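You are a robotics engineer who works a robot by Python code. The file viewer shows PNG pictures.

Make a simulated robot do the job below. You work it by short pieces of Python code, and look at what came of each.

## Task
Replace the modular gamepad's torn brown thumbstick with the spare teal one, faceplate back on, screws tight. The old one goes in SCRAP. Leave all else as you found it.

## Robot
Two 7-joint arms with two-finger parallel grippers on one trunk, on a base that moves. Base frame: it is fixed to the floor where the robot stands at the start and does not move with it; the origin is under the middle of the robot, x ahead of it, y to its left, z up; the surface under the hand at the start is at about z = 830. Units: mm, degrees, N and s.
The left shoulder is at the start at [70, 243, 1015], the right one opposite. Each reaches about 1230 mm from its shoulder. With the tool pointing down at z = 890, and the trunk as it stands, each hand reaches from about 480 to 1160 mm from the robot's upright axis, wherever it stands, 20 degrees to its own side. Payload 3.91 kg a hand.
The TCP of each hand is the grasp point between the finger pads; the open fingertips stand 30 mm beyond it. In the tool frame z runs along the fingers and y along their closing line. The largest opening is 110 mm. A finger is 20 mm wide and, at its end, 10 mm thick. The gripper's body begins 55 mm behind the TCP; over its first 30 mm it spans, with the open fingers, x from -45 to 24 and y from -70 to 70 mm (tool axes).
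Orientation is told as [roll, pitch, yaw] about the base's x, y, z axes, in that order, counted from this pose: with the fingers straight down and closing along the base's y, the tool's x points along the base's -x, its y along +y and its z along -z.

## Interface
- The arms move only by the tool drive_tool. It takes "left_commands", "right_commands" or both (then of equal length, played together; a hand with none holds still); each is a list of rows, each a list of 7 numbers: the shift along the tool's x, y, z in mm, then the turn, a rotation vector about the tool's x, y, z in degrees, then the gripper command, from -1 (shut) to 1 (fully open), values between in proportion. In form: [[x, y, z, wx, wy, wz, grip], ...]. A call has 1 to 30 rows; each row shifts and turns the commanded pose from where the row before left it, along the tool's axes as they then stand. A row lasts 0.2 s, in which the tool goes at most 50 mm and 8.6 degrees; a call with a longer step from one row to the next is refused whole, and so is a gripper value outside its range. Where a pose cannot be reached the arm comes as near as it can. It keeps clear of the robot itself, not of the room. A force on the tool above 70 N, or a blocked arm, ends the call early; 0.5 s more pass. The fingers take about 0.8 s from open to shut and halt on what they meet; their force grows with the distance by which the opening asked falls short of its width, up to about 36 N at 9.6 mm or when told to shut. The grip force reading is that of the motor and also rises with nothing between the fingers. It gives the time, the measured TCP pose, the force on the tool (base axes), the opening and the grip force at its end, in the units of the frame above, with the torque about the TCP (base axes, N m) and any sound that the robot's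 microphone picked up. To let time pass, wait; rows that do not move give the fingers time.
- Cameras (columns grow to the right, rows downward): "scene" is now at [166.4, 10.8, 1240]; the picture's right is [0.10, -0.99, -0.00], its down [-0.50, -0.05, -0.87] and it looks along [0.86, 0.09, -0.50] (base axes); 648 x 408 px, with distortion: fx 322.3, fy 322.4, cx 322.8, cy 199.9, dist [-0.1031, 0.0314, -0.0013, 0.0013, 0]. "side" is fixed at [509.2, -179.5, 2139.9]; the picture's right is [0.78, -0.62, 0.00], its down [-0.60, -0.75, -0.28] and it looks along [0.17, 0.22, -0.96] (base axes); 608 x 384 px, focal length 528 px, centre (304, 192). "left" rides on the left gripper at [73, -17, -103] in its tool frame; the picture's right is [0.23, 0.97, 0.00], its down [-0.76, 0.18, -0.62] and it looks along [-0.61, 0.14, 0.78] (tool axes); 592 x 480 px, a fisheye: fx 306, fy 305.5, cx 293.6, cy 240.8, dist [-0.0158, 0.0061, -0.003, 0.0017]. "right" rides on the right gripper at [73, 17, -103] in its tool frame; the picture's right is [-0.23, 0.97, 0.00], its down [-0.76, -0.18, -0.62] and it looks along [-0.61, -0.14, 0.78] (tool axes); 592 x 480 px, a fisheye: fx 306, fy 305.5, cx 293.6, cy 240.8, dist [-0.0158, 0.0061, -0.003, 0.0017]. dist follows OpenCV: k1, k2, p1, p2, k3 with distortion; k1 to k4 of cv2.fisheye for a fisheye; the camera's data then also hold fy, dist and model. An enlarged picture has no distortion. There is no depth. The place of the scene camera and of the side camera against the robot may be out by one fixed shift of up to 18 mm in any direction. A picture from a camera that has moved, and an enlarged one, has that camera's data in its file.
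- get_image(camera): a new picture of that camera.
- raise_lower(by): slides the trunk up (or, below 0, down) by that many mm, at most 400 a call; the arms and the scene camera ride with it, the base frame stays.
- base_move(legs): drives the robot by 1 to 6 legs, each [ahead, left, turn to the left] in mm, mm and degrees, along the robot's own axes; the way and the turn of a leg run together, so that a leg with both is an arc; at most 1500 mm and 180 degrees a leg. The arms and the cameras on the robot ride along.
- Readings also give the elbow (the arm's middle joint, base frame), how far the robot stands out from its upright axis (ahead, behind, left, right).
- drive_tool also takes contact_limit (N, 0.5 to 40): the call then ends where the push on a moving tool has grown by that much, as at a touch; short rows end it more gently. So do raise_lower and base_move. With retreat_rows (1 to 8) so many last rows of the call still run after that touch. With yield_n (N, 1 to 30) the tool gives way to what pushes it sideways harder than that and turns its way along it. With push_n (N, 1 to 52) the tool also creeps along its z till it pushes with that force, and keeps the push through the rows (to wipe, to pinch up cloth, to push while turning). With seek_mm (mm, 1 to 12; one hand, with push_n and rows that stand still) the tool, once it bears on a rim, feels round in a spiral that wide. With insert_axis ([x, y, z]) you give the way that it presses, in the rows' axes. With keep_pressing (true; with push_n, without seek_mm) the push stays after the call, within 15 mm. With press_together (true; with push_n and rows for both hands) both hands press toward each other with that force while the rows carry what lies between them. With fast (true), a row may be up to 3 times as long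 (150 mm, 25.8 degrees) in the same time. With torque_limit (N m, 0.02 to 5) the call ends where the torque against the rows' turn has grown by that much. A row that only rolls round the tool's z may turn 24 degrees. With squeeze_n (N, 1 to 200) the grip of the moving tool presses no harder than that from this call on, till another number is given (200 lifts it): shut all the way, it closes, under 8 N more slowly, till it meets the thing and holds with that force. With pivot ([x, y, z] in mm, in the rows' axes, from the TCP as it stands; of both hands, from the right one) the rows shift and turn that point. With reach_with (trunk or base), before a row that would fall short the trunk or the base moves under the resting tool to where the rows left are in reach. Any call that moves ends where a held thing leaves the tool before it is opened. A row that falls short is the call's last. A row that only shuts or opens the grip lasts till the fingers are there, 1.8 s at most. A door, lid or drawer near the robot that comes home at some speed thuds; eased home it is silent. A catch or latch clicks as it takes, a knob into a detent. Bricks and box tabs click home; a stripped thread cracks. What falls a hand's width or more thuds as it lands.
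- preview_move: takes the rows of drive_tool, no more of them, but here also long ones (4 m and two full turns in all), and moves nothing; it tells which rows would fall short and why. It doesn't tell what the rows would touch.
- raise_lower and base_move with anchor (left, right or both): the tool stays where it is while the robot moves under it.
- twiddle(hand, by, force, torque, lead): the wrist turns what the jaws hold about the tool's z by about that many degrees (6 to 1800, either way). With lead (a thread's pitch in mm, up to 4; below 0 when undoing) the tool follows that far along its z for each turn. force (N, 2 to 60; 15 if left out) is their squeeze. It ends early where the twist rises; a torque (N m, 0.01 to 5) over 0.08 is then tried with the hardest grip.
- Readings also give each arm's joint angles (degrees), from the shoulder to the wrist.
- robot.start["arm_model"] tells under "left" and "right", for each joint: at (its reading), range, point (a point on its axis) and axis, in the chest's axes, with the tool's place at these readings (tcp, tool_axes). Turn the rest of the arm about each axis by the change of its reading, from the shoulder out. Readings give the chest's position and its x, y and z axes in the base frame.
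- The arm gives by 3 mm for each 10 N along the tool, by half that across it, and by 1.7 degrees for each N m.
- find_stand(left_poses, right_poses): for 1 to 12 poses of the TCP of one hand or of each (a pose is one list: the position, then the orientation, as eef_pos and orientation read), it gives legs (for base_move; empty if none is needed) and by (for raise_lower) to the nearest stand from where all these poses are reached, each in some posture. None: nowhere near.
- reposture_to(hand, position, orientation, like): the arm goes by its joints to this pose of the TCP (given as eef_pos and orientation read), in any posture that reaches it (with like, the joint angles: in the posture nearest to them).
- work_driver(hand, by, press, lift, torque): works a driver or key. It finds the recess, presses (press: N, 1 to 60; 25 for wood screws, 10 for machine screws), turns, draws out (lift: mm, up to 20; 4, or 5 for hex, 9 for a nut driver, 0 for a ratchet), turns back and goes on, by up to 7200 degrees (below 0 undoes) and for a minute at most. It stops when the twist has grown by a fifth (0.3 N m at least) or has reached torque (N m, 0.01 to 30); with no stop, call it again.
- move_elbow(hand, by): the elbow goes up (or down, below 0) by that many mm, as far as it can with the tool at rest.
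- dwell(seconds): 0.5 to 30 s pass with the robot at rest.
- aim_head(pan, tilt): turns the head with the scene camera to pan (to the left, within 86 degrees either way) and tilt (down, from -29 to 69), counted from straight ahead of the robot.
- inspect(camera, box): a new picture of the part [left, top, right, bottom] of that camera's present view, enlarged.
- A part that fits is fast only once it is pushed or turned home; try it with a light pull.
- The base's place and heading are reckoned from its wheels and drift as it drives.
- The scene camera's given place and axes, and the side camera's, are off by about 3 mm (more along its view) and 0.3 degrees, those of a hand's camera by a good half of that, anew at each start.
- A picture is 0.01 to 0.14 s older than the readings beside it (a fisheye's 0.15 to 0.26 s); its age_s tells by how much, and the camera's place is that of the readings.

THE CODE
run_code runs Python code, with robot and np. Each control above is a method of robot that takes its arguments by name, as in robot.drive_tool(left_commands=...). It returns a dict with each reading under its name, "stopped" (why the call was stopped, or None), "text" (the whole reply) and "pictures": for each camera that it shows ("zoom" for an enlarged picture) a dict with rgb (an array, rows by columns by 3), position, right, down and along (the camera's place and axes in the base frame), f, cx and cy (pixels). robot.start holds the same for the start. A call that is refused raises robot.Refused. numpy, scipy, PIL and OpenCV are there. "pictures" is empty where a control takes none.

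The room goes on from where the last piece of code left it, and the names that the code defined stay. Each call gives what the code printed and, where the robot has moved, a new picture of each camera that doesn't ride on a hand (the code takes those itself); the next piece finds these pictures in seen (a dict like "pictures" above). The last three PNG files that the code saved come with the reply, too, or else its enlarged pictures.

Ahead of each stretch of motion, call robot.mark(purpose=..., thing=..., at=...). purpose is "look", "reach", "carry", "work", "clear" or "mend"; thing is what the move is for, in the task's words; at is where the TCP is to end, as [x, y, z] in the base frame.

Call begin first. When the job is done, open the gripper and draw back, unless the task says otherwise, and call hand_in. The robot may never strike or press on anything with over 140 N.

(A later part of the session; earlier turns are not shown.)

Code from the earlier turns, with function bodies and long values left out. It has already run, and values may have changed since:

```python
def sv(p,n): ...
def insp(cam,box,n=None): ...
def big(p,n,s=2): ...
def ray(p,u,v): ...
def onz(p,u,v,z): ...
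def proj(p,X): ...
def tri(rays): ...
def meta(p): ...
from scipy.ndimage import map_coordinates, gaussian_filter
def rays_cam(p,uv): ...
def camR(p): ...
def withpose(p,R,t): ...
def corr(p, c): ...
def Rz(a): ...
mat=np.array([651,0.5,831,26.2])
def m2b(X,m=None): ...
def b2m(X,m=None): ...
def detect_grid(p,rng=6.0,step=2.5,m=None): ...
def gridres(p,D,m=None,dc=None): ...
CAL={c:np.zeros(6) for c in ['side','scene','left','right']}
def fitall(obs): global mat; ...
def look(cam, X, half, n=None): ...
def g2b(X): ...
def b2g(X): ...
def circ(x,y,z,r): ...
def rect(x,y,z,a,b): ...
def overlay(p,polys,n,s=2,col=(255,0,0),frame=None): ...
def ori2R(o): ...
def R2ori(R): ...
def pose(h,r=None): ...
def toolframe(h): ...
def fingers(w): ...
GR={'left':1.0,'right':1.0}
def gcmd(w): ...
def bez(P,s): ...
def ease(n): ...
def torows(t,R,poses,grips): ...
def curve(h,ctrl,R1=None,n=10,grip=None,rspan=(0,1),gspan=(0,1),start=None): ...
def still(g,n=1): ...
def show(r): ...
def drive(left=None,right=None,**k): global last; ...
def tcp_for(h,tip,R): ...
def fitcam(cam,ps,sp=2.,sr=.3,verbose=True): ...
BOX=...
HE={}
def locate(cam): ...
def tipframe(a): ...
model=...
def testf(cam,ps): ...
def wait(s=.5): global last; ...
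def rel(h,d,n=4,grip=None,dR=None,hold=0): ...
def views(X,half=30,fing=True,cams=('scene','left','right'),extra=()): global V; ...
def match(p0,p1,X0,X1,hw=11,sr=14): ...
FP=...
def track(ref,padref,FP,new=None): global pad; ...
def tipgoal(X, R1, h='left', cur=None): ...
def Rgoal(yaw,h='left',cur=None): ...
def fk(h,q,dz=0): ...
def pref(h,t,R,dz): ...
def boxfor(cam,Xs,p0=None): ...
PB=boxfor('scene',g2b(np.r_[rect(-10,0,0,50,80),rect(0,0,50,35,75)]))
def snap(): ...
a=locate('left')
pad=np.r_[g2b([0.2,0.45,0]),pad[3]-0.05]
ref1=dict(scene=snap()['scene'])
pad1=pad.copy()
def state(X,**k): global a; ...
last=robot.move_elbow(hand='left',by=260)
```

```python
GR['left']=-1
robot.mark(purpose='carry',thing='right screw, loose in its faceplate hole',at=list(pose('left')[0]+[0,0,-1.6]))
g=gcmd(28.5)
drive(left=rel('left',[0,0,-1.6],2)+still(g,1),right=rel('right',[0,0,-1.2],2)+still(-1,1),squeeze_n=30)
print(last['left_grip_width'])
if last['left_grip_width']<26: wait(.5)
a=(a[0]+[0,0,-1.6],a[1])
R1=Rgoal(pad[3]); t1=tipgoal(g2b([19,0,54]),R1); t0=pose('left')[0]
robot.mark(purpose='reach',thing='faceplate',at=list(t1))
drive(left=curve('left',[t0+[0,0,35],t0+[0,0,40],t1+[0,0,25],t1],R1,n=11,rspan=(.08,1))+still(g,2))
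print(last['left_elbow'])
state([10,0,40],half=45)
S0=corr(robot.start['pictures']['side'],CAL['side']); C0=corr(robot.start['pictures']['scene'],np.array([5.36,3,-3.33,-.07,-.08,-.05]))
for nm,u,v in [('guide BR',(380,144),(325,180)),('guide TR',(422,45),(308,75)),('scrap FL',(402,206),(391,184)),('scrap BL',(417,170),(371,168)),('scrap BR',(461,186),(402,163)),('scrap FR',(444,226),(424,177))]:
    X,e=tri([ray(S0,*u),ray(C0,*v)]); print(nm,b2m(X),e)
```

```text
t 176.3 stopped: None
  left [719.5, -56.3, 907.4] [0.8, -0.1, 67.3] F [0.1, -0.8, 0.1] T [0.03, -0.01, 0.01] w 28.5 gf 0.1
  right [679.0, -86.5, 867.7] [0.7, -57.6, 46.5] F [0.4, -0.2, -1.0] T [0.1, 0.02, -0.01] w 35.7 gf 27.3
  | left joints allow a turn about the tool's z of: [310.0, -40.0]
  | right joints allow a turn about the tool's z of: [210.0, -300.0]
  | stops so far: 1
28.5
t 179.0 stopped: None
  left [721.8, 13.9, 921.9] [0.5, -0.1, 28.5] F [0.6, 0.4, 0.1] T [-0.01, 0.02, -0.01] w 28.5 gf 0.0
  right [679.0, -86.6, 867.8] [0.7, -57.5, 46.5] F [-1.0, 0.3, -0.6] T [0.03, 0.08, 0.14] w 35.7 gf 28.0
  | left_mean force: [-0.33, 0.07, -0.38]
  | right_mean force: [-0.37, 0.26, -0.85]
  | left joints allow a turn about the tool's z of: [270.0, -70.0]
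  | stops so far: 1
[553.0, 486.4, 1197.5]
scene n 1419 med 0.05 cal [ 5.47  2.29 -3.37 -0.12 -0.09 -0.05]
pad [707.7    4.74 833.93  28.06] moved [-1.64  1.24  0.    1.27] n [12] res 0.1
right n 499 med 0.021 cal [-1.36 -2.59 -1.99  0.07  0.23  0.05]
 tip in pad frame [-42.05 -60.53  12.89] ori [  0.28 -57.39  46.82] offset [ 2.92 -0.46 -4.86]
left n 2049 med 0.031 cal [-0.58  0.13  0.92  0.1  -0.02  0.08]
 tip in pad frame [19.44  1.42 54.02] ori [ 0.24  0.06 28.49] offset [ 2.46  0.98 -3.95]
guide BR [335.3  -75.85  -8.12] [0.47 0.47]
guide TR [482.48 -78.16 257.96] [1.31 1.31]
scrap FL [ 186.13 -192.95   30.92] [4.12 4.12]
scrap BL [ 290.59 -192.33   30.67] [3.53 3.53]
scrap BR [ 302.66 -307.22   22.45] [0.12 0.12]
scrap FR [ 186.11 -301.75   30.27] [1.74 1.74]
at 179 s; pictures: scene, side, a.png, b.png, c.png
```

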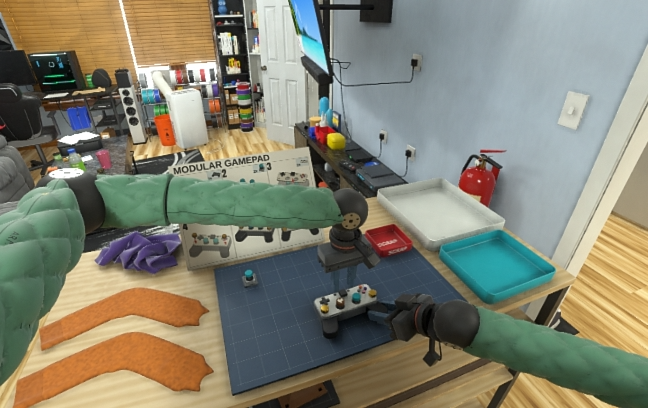

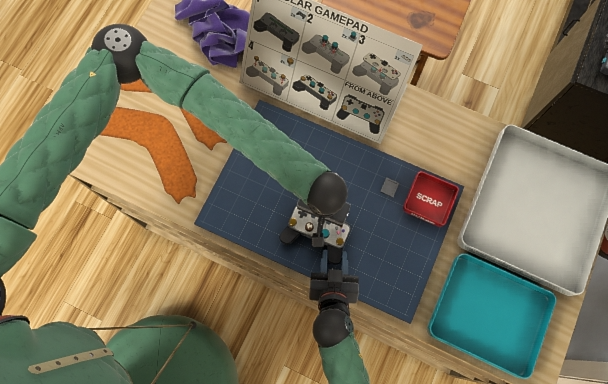

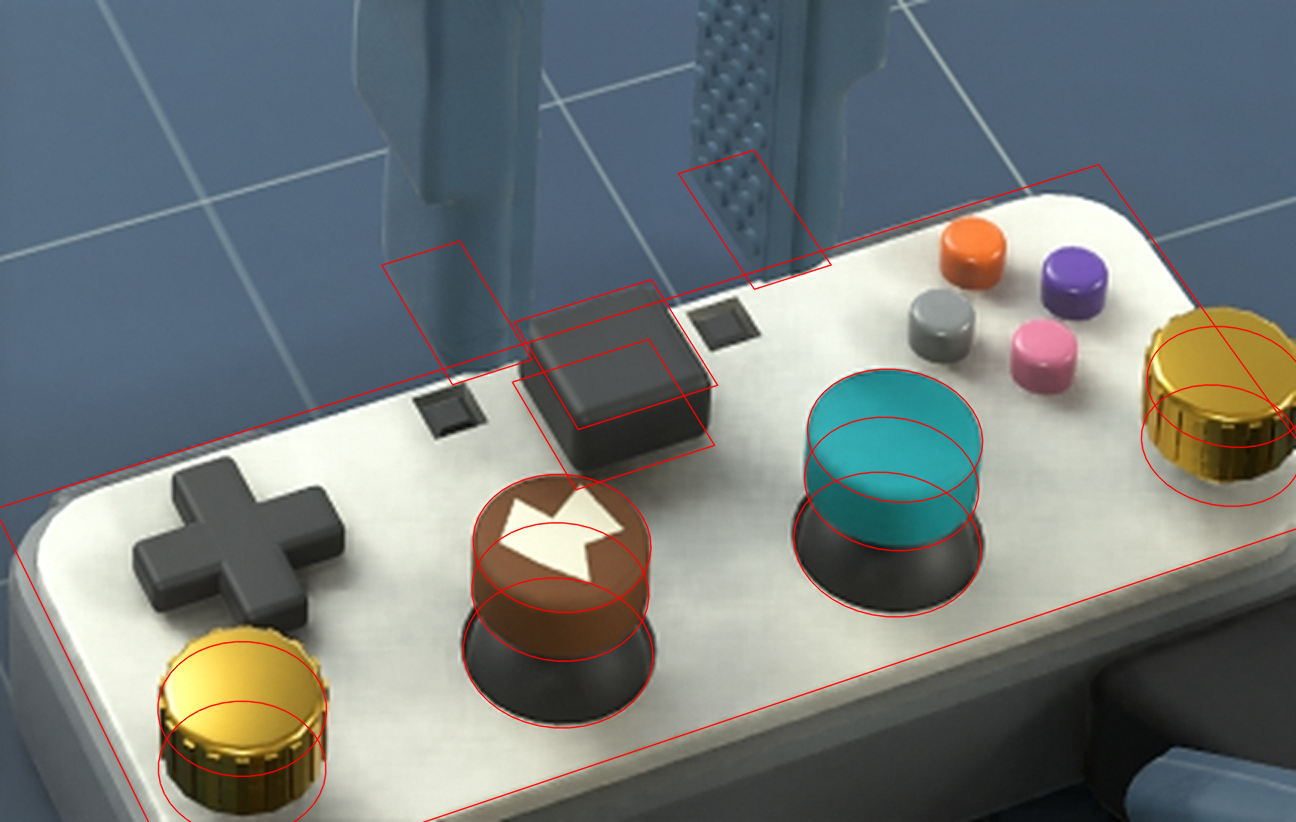

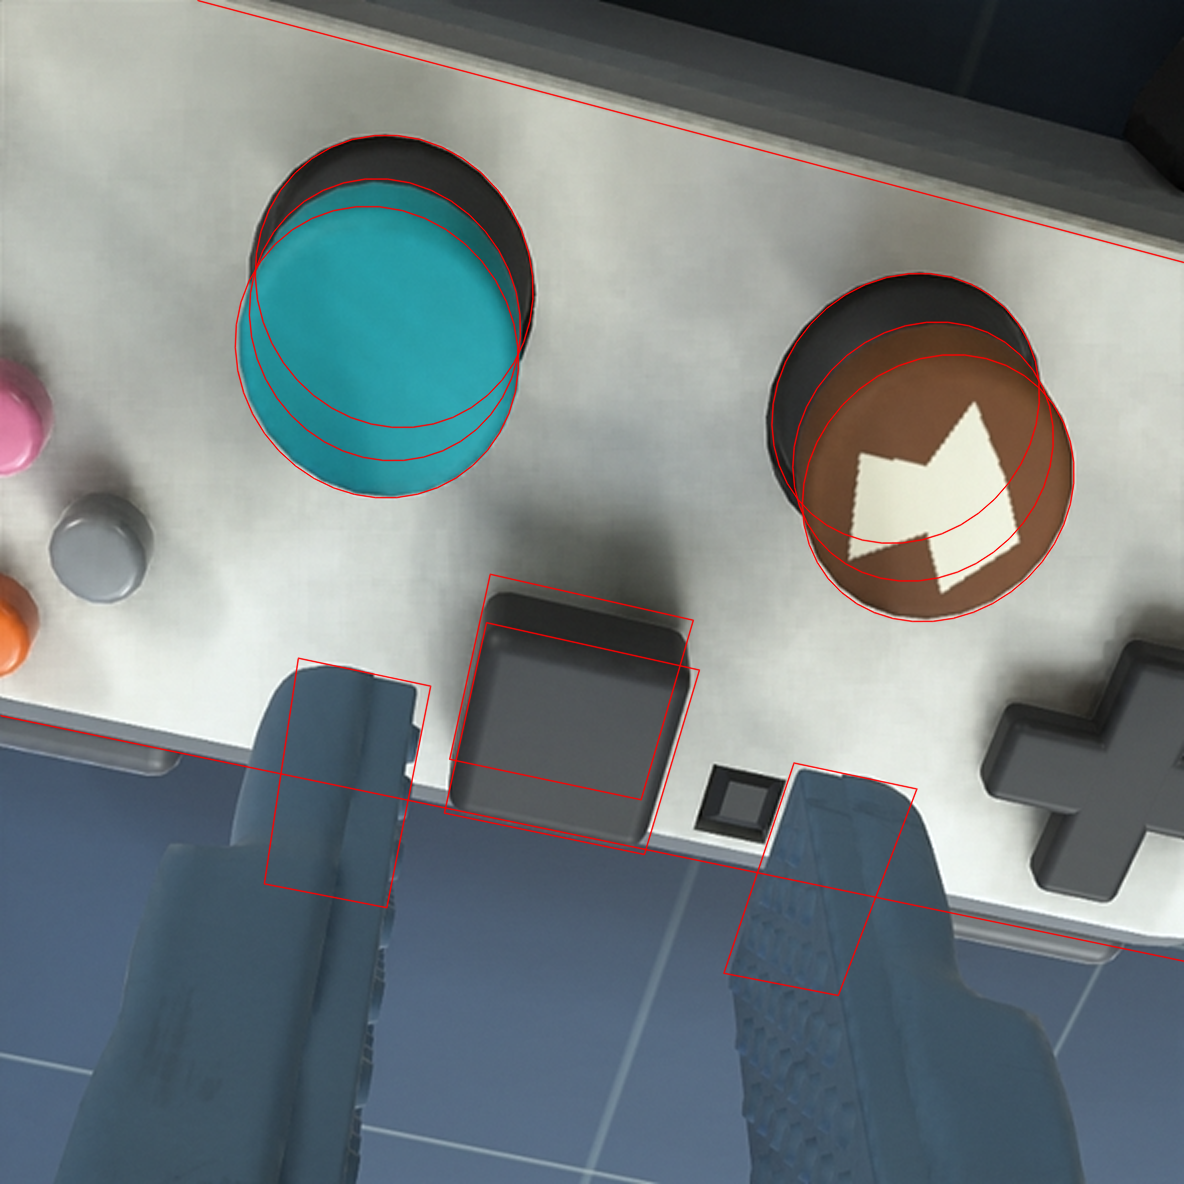

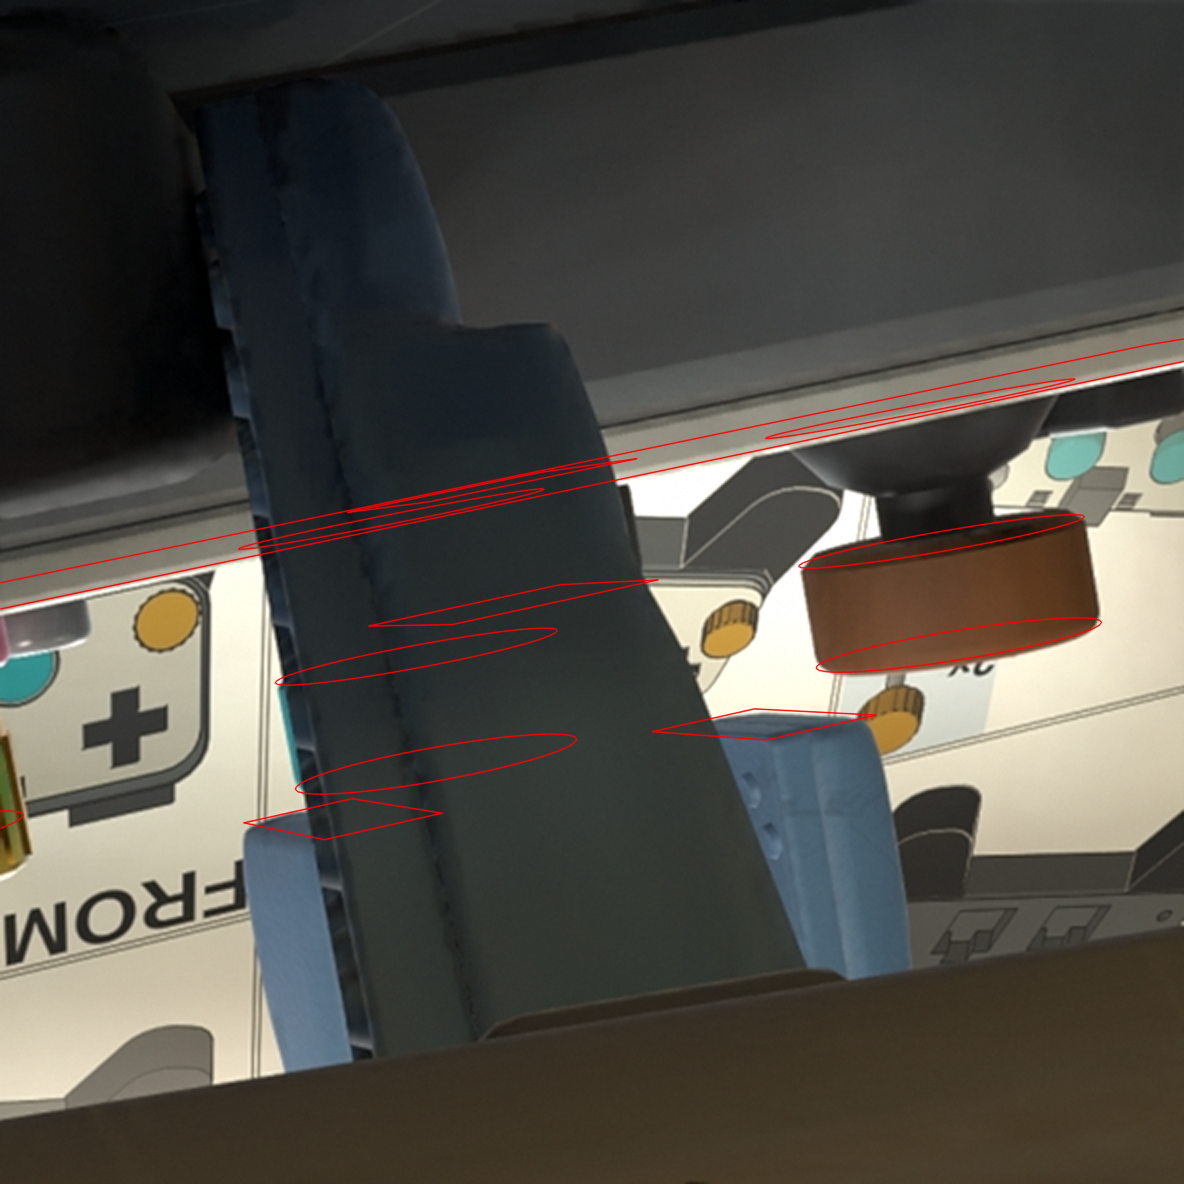

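```python
def tp(a): return (a[0]-30*a[1][:,2],a[1])
def path(tips,yaw=None,n=6,grip=None,hold=0,R1=None,**k):
    # rows from the measured fingertip pose a through control points (fingertip places, camera frame); updates a to the planned end
    global a,AT
    R1=R1 if R1 is not None else (a[1] if yaw is None else ori2R([0,0,yaw]))
    ctrl=[np.array(X,float)-30*R1[:,2] for X in tips]
    rows=curve('left',ctrl,R1,n=n,grip=grip,start=tp(a),**k); a=(np.array(tips[-1],float),R1); GR['left']=rows[-1][6]
    AT=[float(v) for v in ctrl[-1]-np.array([3.2,.6,-4])]
    return rows+still(rows[-1][6],hold)
GR['left']=gcmd(28.5)
rows=path([g2b([19,0,44]),g2b([19,0,31.4])],pad[3],n=5)
robot.mark(purpose='reach',thing='faceplate',at=AT)
drive(left=rows+still(-1,3),squeeze_n=30)
a=locate('left'); aG=a; print(b2g(a[0]))
held0=robot.get_image(camera='left')['pictures']['left']; heldZ0=insp('left',[170,90,420,300])
rows=path([a[0]+[0,0,9]],n=5,hold=2)
robot.mark(purpose='work',thing='faceplate',at=AT)
drive(left=rows,contact_limit=9)
locate('right'); a=locate('left')
look('scene',g2b([0,0,35]),65,'a.png'); look('left',g2b([0,0,35]),80,'b.png'); q=look('right',g2b([-16,45,38]),45,'c.png')
```

```text
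t 181.4 stopped: None
  left [721.6, 11.8, 899.5] [-0.1, -0.2, 28.0] F [-0.7, -1.1, -0.3] T [-0.04, -0.07, 0.01] w 17.0 gf 28.9
  right [679.0, -86.7, 867.7] [0.7, -57.5, 46.5] F [0.5, -0.6, -2.5] T [0.02, 0.11, 0.05] w 35.7 gf 28.0
  | left_mean force: [-0.04, 0.2, 0.23]
  | right_mean force: [-0.38, -0.58, -1.46]
  | left joints allow a turn about the tool's z of: [270.0, -70.0]
  | stops so far: 1
left n 1522 med 0.025 cal [-2.32  0.25 -0.17 -0.01 -0.04  0.11]
 tip in pad frame [18.98 -0.17 31.17] ori [-0.16 -0.12 28.02] offset [ 2.81  1.72 -4.4 ]
[18.98 -0.17 31.17]
t 183.0 stopped: None
  left [721.1, 13.0, 909.1] [0.0, -0.3, 28.0] F [-0.2, -1.0, -0.1] T [-0.01, -0.01, 0.0] w 17.0 gf 29.2
  right [678.9, -86.7, 867.6] [0.8, -57.5, 46.5] F [-0.1, 0.3, 0.7] T [0.06, -0.05, -0.24] w 35.7 gf 27.9
  | left_mean force: [-0.11, 0.19, -0.65]
  | right_mean force: [-0.55, -0.09, 0.47]
  | left joints allow a turn about the tool's z of: [270.0, -70.0]
  | stops so far: 1
right n 511 med 0.021 cal [-1.29 -2.54 -1.92  0.07  0.21  0.03]
 tip in pad frame [-42.13 -60.54  12.77] ori [  0.34 -57.43  46.71] offset [ 2.99 -0.44 -4.78]
left n 1744 med 0.028 cal [-2.51 -1.09  0.66  0.03 -0.07 -0.03]
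 tip in pad frame [18.63 -0.52 40.23] ori [-0.17 -0.17 28.01] offset [ 3.15 -0.03 -4.93]
at 183 s; pictures: scene, side, a.png, b.png, c.png
```

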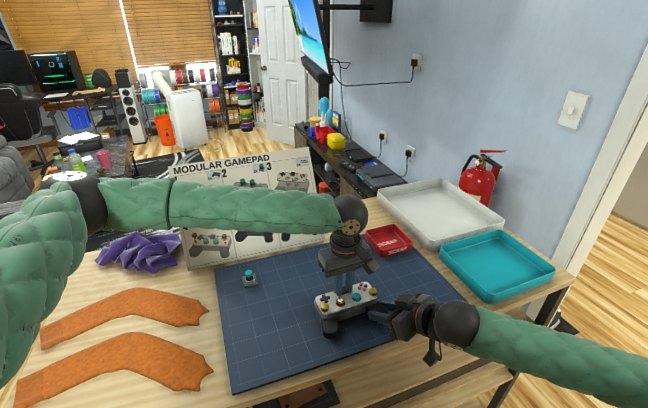

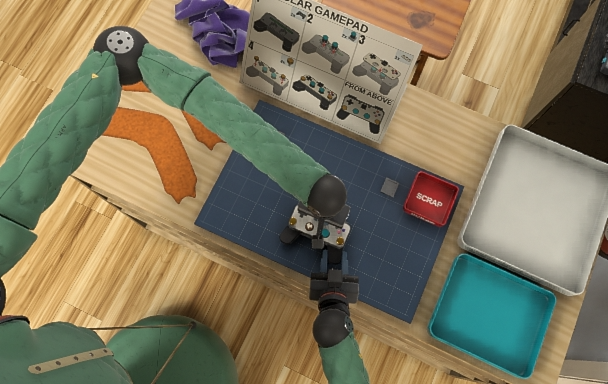

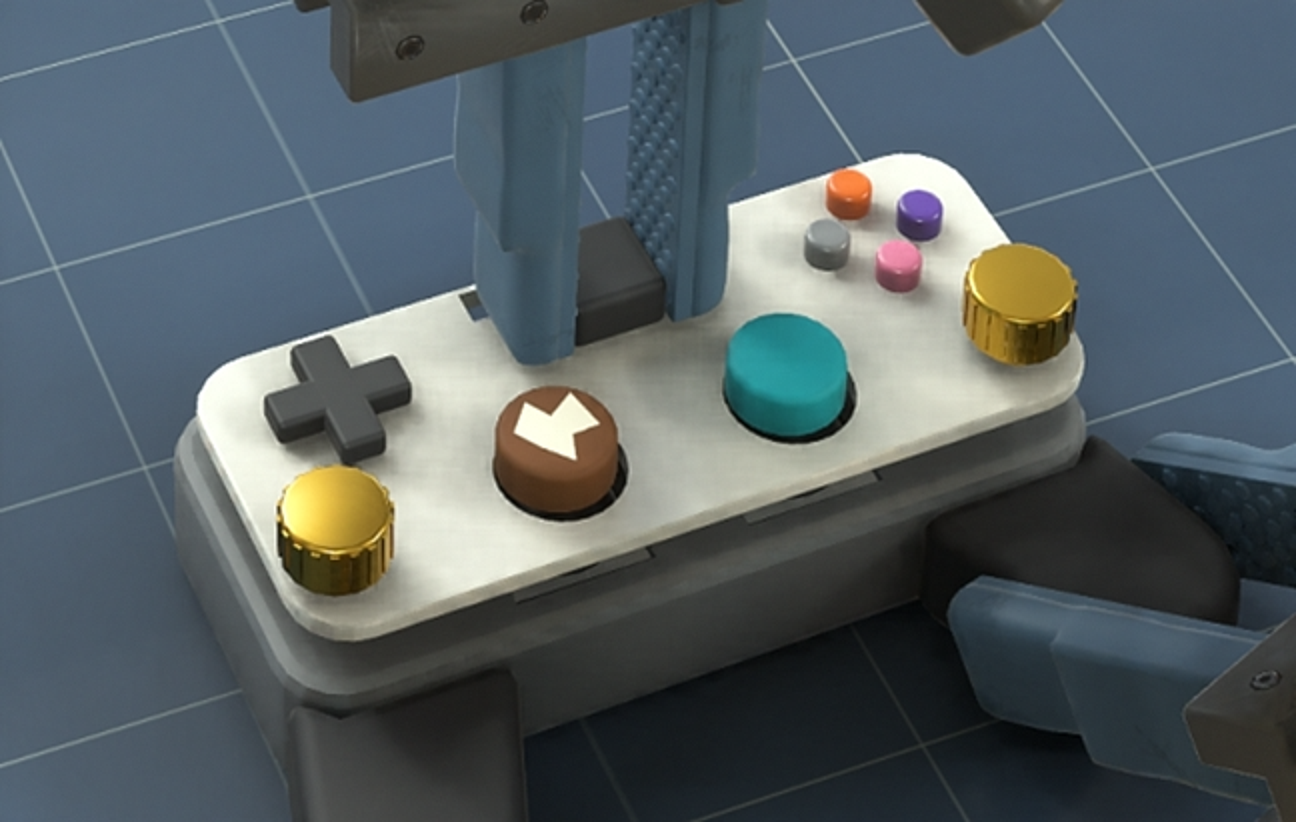

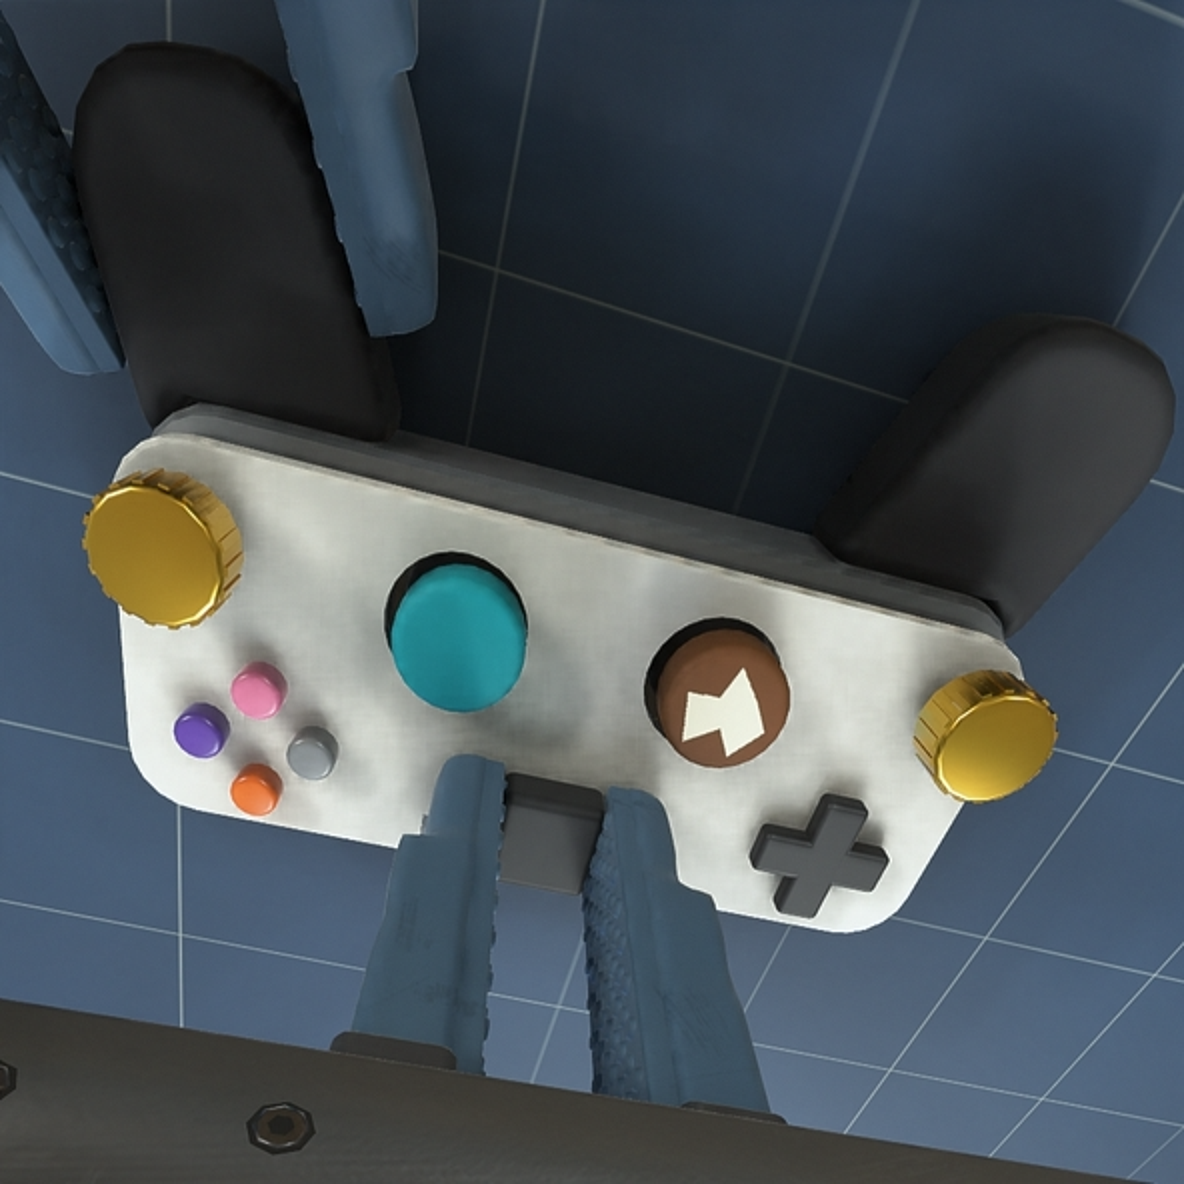

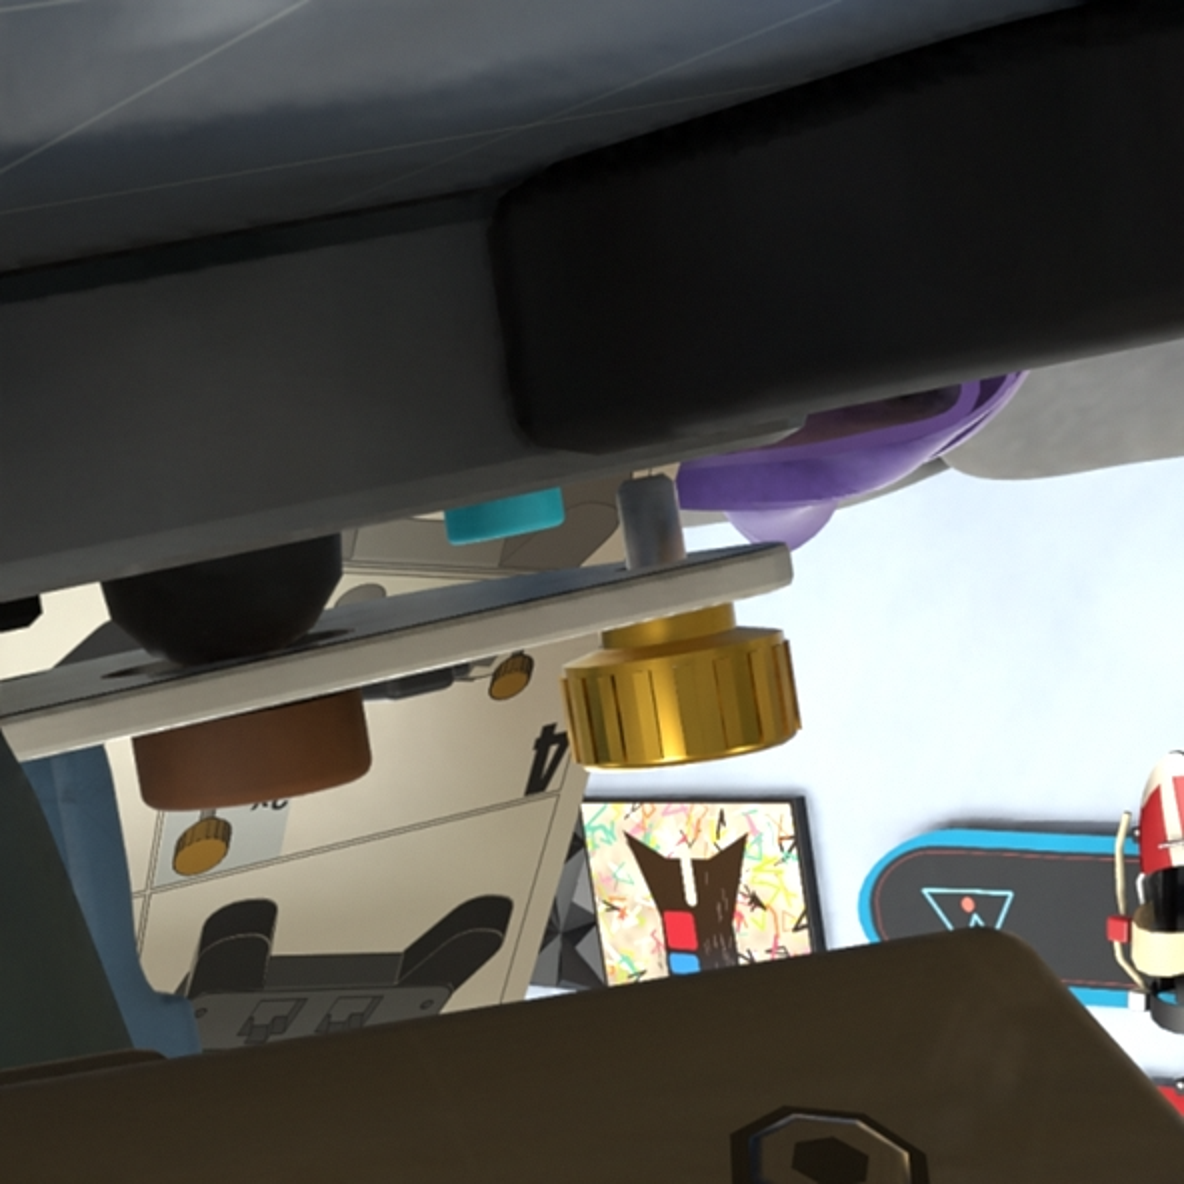

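```python
robot.mark(purpose='carry',thing='faceplate',at=list(m2b([230.5,-160.8,50])-[3.2,.6,-4]))
rows=path([g2b([19,-0.1,41]),g2b([19,-0.1,42]),g2b([19,-0.1,56])],n=4)
r=drive(left=rows,contact_limit=5)
if not r['stopped']:
    N=np.array([230.5,-160.8,0])
    rows=path([a[0]+[0,0,45],a[0]+[0,0,70],m2b(N+[0,0,120]),m2b(N+[0,0,80]),m2b(N+[0,0,20])],mat[3]-90,n=22,rspan=(.08,.85),hold=2)
    pv=robot.preview_move(left_commands=rows)['text']; print(pv)
    if 'every row is in reach' in pv:
        drive(left=rows); print(last['left_elbow'])
        a=locate('left'); print(b2m(a[0]))
        look('scene',m2b([230,-150,15]),70,'a.png'); look('left',m2b([230,-145,15]),85,'b.png'); look('side',g2b([0,0,28]),55,'c.png')
```

```text
t 184.3 stopped: None
  left [721.0, 13.6, 924.5] [0.0, -0.3, 28.0] F [0.1, 0.1, -0.4] T [0.01, -0.05, -0.02] w 17.0 gf 28.5
  right [678.9, -86.8, 867.6] [0.7, -57.5, 46.6] F [0.3, -1.3, 0.1] T [0.11, 0.07, 0.02] w 35.7 gf 28.1
  | left joints allow a turn about the tool's z of: [270.0, -70.0]
  | stops so far: 1
every row is in reach
t 189.2 stopped: None
  left [924.0, -40.4, 888.0] [0.1, 0.0, -63.2] F [-1.0, 0.0, -0.1] T [-0.02, -0.02, 0.03] w 17.0 gf 29.0
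  right [679.0, -86.8, 867.5] [0.5, -57.5, 46.8] F [0.2, 0.5, 0.3] T [-0.01, -0.06, -0.15] w 35.7 gf 27.8
  | left_mean force: [-0.08, 0.25, -0.95]
  | right_mean force: [-0.63, -0.35, 0.15]
  | left joints allow a turn about the tool's z of: [160.0, -180.0]
  | stops so far: 1
[600.9, 343.1, 1174.5]
left n 394 med 0.01 cal [-1.56 -4.72 -1.38 -0.35 -0.1  -0.03]
 tip in pad frame [ 167.77 -142.79   19.32] ori [ -0.03  -0.17 -63.24] offset [-1.13 -1.96 -4.75]
[ 224.98 -162.01   19.32]
at 189 s; pictures: scene, side, a.png, b.png, c.png
```

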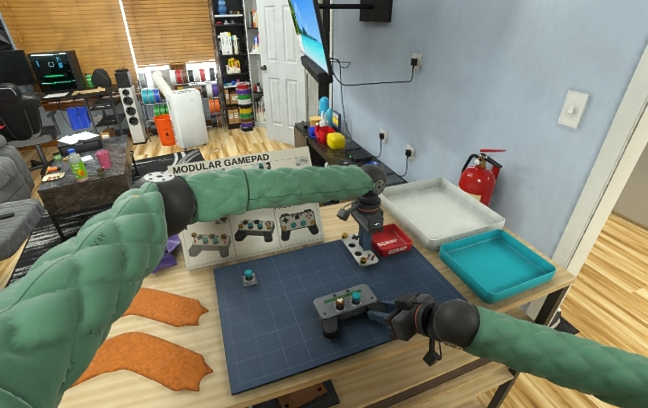

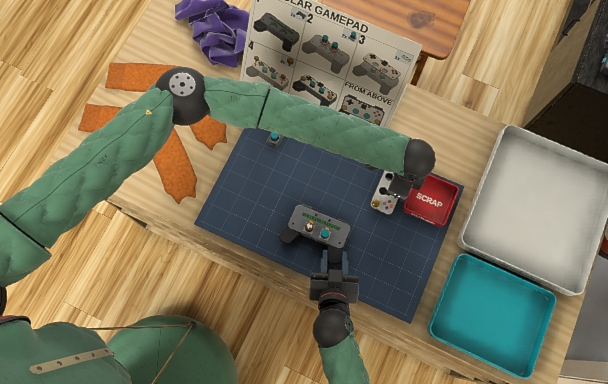

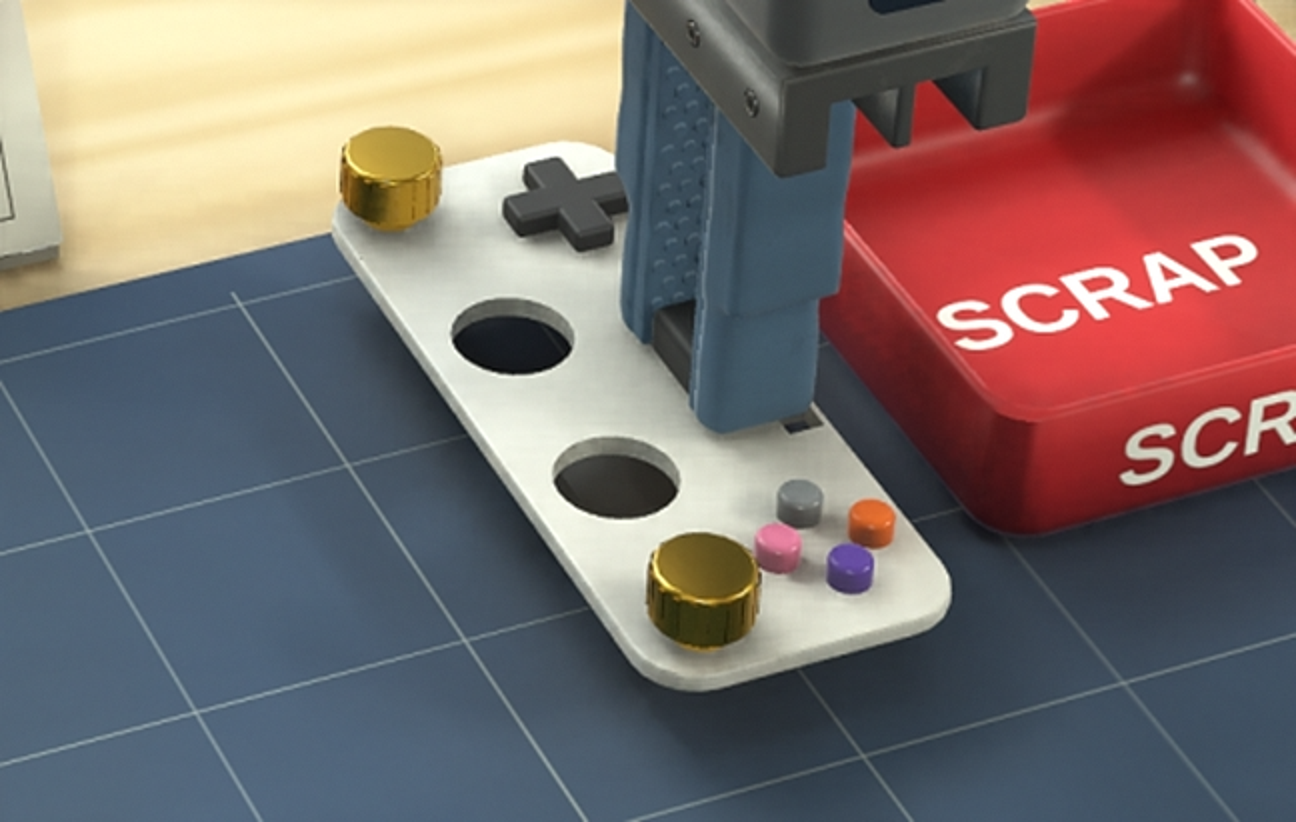

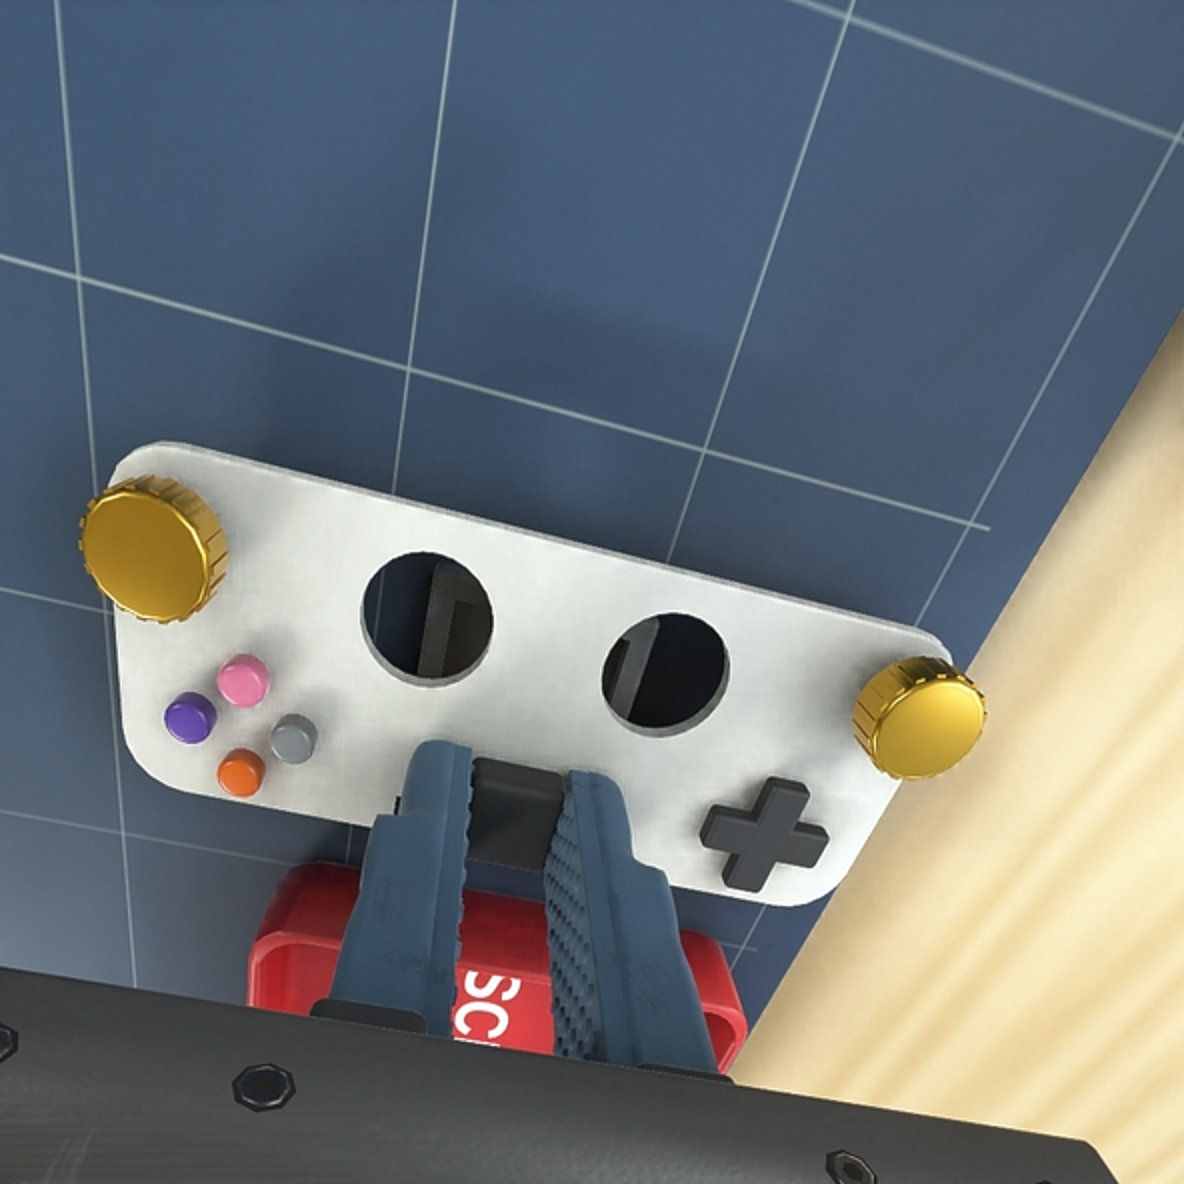

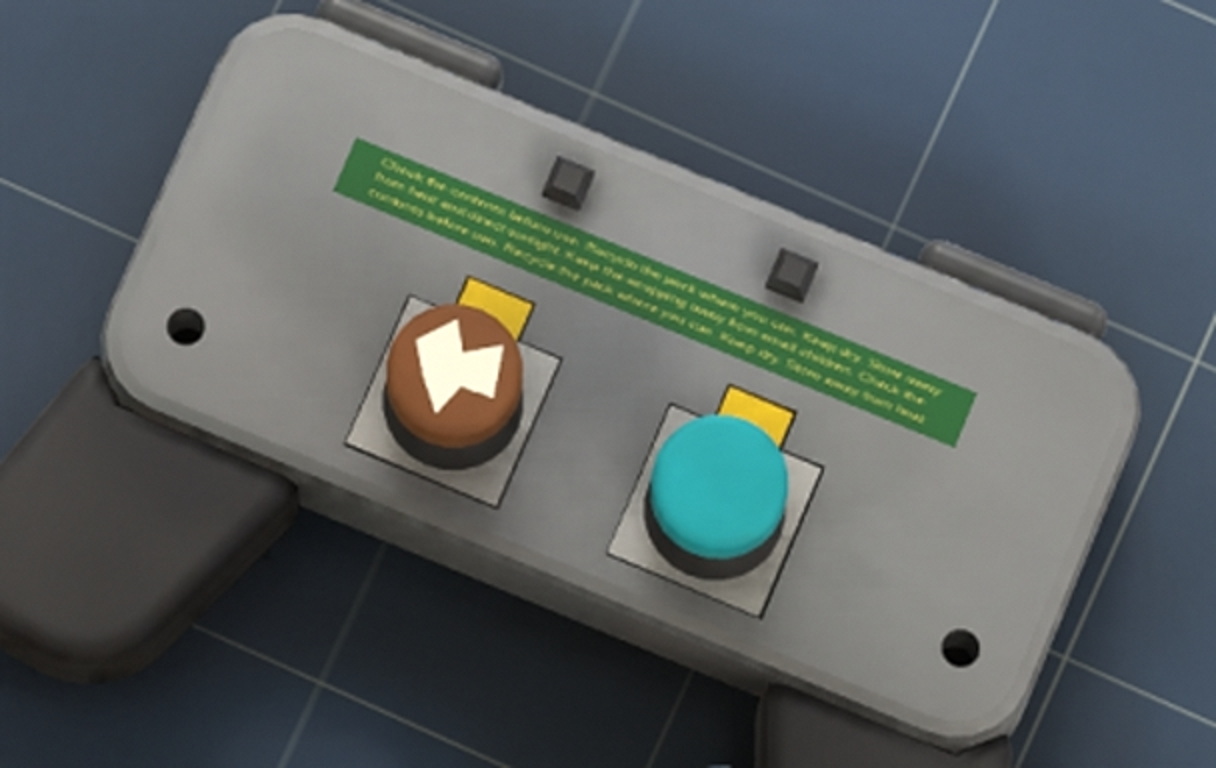

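```python
def detect_grid(p,rng=6.0,step=2.5,m=None):
    img=p['rgb'].astype(float); H,W=img.shape[:2]
    g=gaussian_filter(img[...,0]*.5+img[...,1]*.5,0.6)
    out=[]
    for ax,idx,span in [(0,range(-1,7),(-300,250)),(1,range(-6,6),(-50,300))]:
        for i in idx:
            s=np.arange(span[0],span[1],step); s=s[np.abs((s+25)%50-25)>4]
            X=np.zeros((len(s),3)); X[:,ax]=i*50; X[:,1-ax]=s
            offs=np.linspace(-rng,rng,int(rng*20)+1)
            XX=np.repeat(X[:,None],len(offs),1); XX[...,ax]+=offs
            B=m2b(XX.reshape(-1,3),m); dd=B-p['position']; cosang=(dd@p['along'])/np.linalg.norm(dd,axis=1)
            uv=proj(p,B).reshape(len(s),len(offs),2); cosang=cosang.reshape(len(s),-1)
            ok=((uv[...,0]>2)&(uv[...,0]<W-2)&(uv[...,1]>2)&(uv[...,1]<H-2)&(cosang>0.25)).all(1)
            for k in np.where(ok)[0]:
                co=[uv[k,:,1]-.5,uv[k,:,0]-.5]
                pr=map_coordinates(g,co,order=1)
                rr=map_coordinates(img[...,0],co,order=1); bb=map_coordinates(img[...,2],co,order=1); gg=map_coordinates(img[...,1],co,order=1)
                if not all(1.18*rr[sl].mean()<bb[sl].mean()<2.6*rr[sl].mean() and bb[sl].mean()>1.08*gg[sl].mean() for sl in (slice(0,8),slice(-8,None))): continue
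                a,b=pr[:8].mean(),pr[-8:].mean()
                if abs(a-b)>0.12*a: continue
                q=pr-np.linspace(a,b,len(pr)); j=q.argmax()
                if q[j]<0.10*a+3: continue
                lo=j;hi=j
                while lo>0 and q[lo]>.35*q[j]: lo-=1
                while hi<len(q)-1 and q[hi]>.35*q[j]: hi+=1
                if lo<3 or hi>len(q)-4: continue
                w=np.clip(q[lo:hi+1]-.35*q[j],0,None); u=(uv[k,lo:hi+1]*w[:,None]).sum(0)/w.sum()
                out.append([ax,i*50,s[k],u[0],u[1]])
    return np.array(out).reshape(-1,5)
def locate(cam):
    ps=[insp(cam,b) for b in BOX[cam]]
    if cam in HE:
        t,R=pose(cam); Rc=camR(ps[0]); pos=t+30*R[:,2]+np.array([3.0,.4,-4])-Rc@HE[cam][0]
        CAL[cam]=np.r_[Rc.T@(pos-ps[0]['position']),([0,-.05,0] if cam=='left' else [.05,.19,0])]
    fitcam(cam,ps)
    if cam in HE:
        q=corr(ps[0],CAL[cam]); Rc=camR(q); tip=q['position']+Rc@HE[cam][0]; Rt=Rc@HE[cam][1]
        t,R=pose(cam); off=tip-(t+30*R[:,2])
        print(' tip in pad frame',b2g(tip),'mat',b2m(tip),'ori',R2ori(Rt),'offset',off); return tip,Rt,off
a=locate('left')
ref2=snap(); pad2=pad.copy()
if abs(b2m(a[0])[0]-230.5)<2.5:
    rows=path([m2b([230.5,-160.8,10.7])],n=5,hold=1)
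    robot.mark(purpose='carry',thing='faceplate',at=AT)
    drive(left=rows,contact_limit=3)
    a=locate('left'); locate('right')
look('scene',m2b([230,-150,10]),60,'a.png'); look('left',m2b([230,-145,15]),85,'b.png'); q=look('right',m2b([200,-145,8]),50,'c.png')
```

```text
left n 887 med 0.021 cal [ 4.19 -2.52 -0.68 -0.03 -0.07  0.03]
 tip in pad frame [ 173.78 -142.95   19.71] mat [ 231.   -162.03   19.71] ori [ -0.04   0.15 -63.27] offset [ 4.26  0.73 -4.35]
scene n 1617 med 0.052 cal [ 5.48  2.42 -3.41 -0.11 -0.09 -0.05]
t 190.6 stopped: None
  left [925.2, -38.7, 880.0] [0.1, 0.0, -63.3] F [-0.7, -0.4, -1.0] T [-0.02, 0.01, -0.02] w 17.0 gf 29.4
  right [678.9, -86.9, 867.6] [0.5, -57.5, 46.8] F [-0.1, -1.5, 0.3] T [0.03, 0.12, 0.2] w 35.7 gf 27.8
  | left joints allow a turn about the tool's z of: [160.0, -180.0]
  | stops so far: 1
left n 790 med 0.023 cal [ 2.84 -0.22  0.44  0.08 -0.05  0.08]
 tip in pad frame [ 173.3  -141.8    10.96] mat [ 230.49 -160.9    10.96] ori [  0.     0.17 -63.29] offset [ 2.09 -0.19 -5.1 ]
right n 542 med 0.022 cal [-1.38 -2.46 -1.99  0.06  0.25  0.03]
 tip in pad frame [-42.3  -60.71  12.76] mat [ 13.15 -84.58  12.76] ori [  0.14 -57.4   46.98] offset [ 2.9  -0.45 -4.78]
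at 191 s; pictures: scene, side, a.png, b.png, c.png
```

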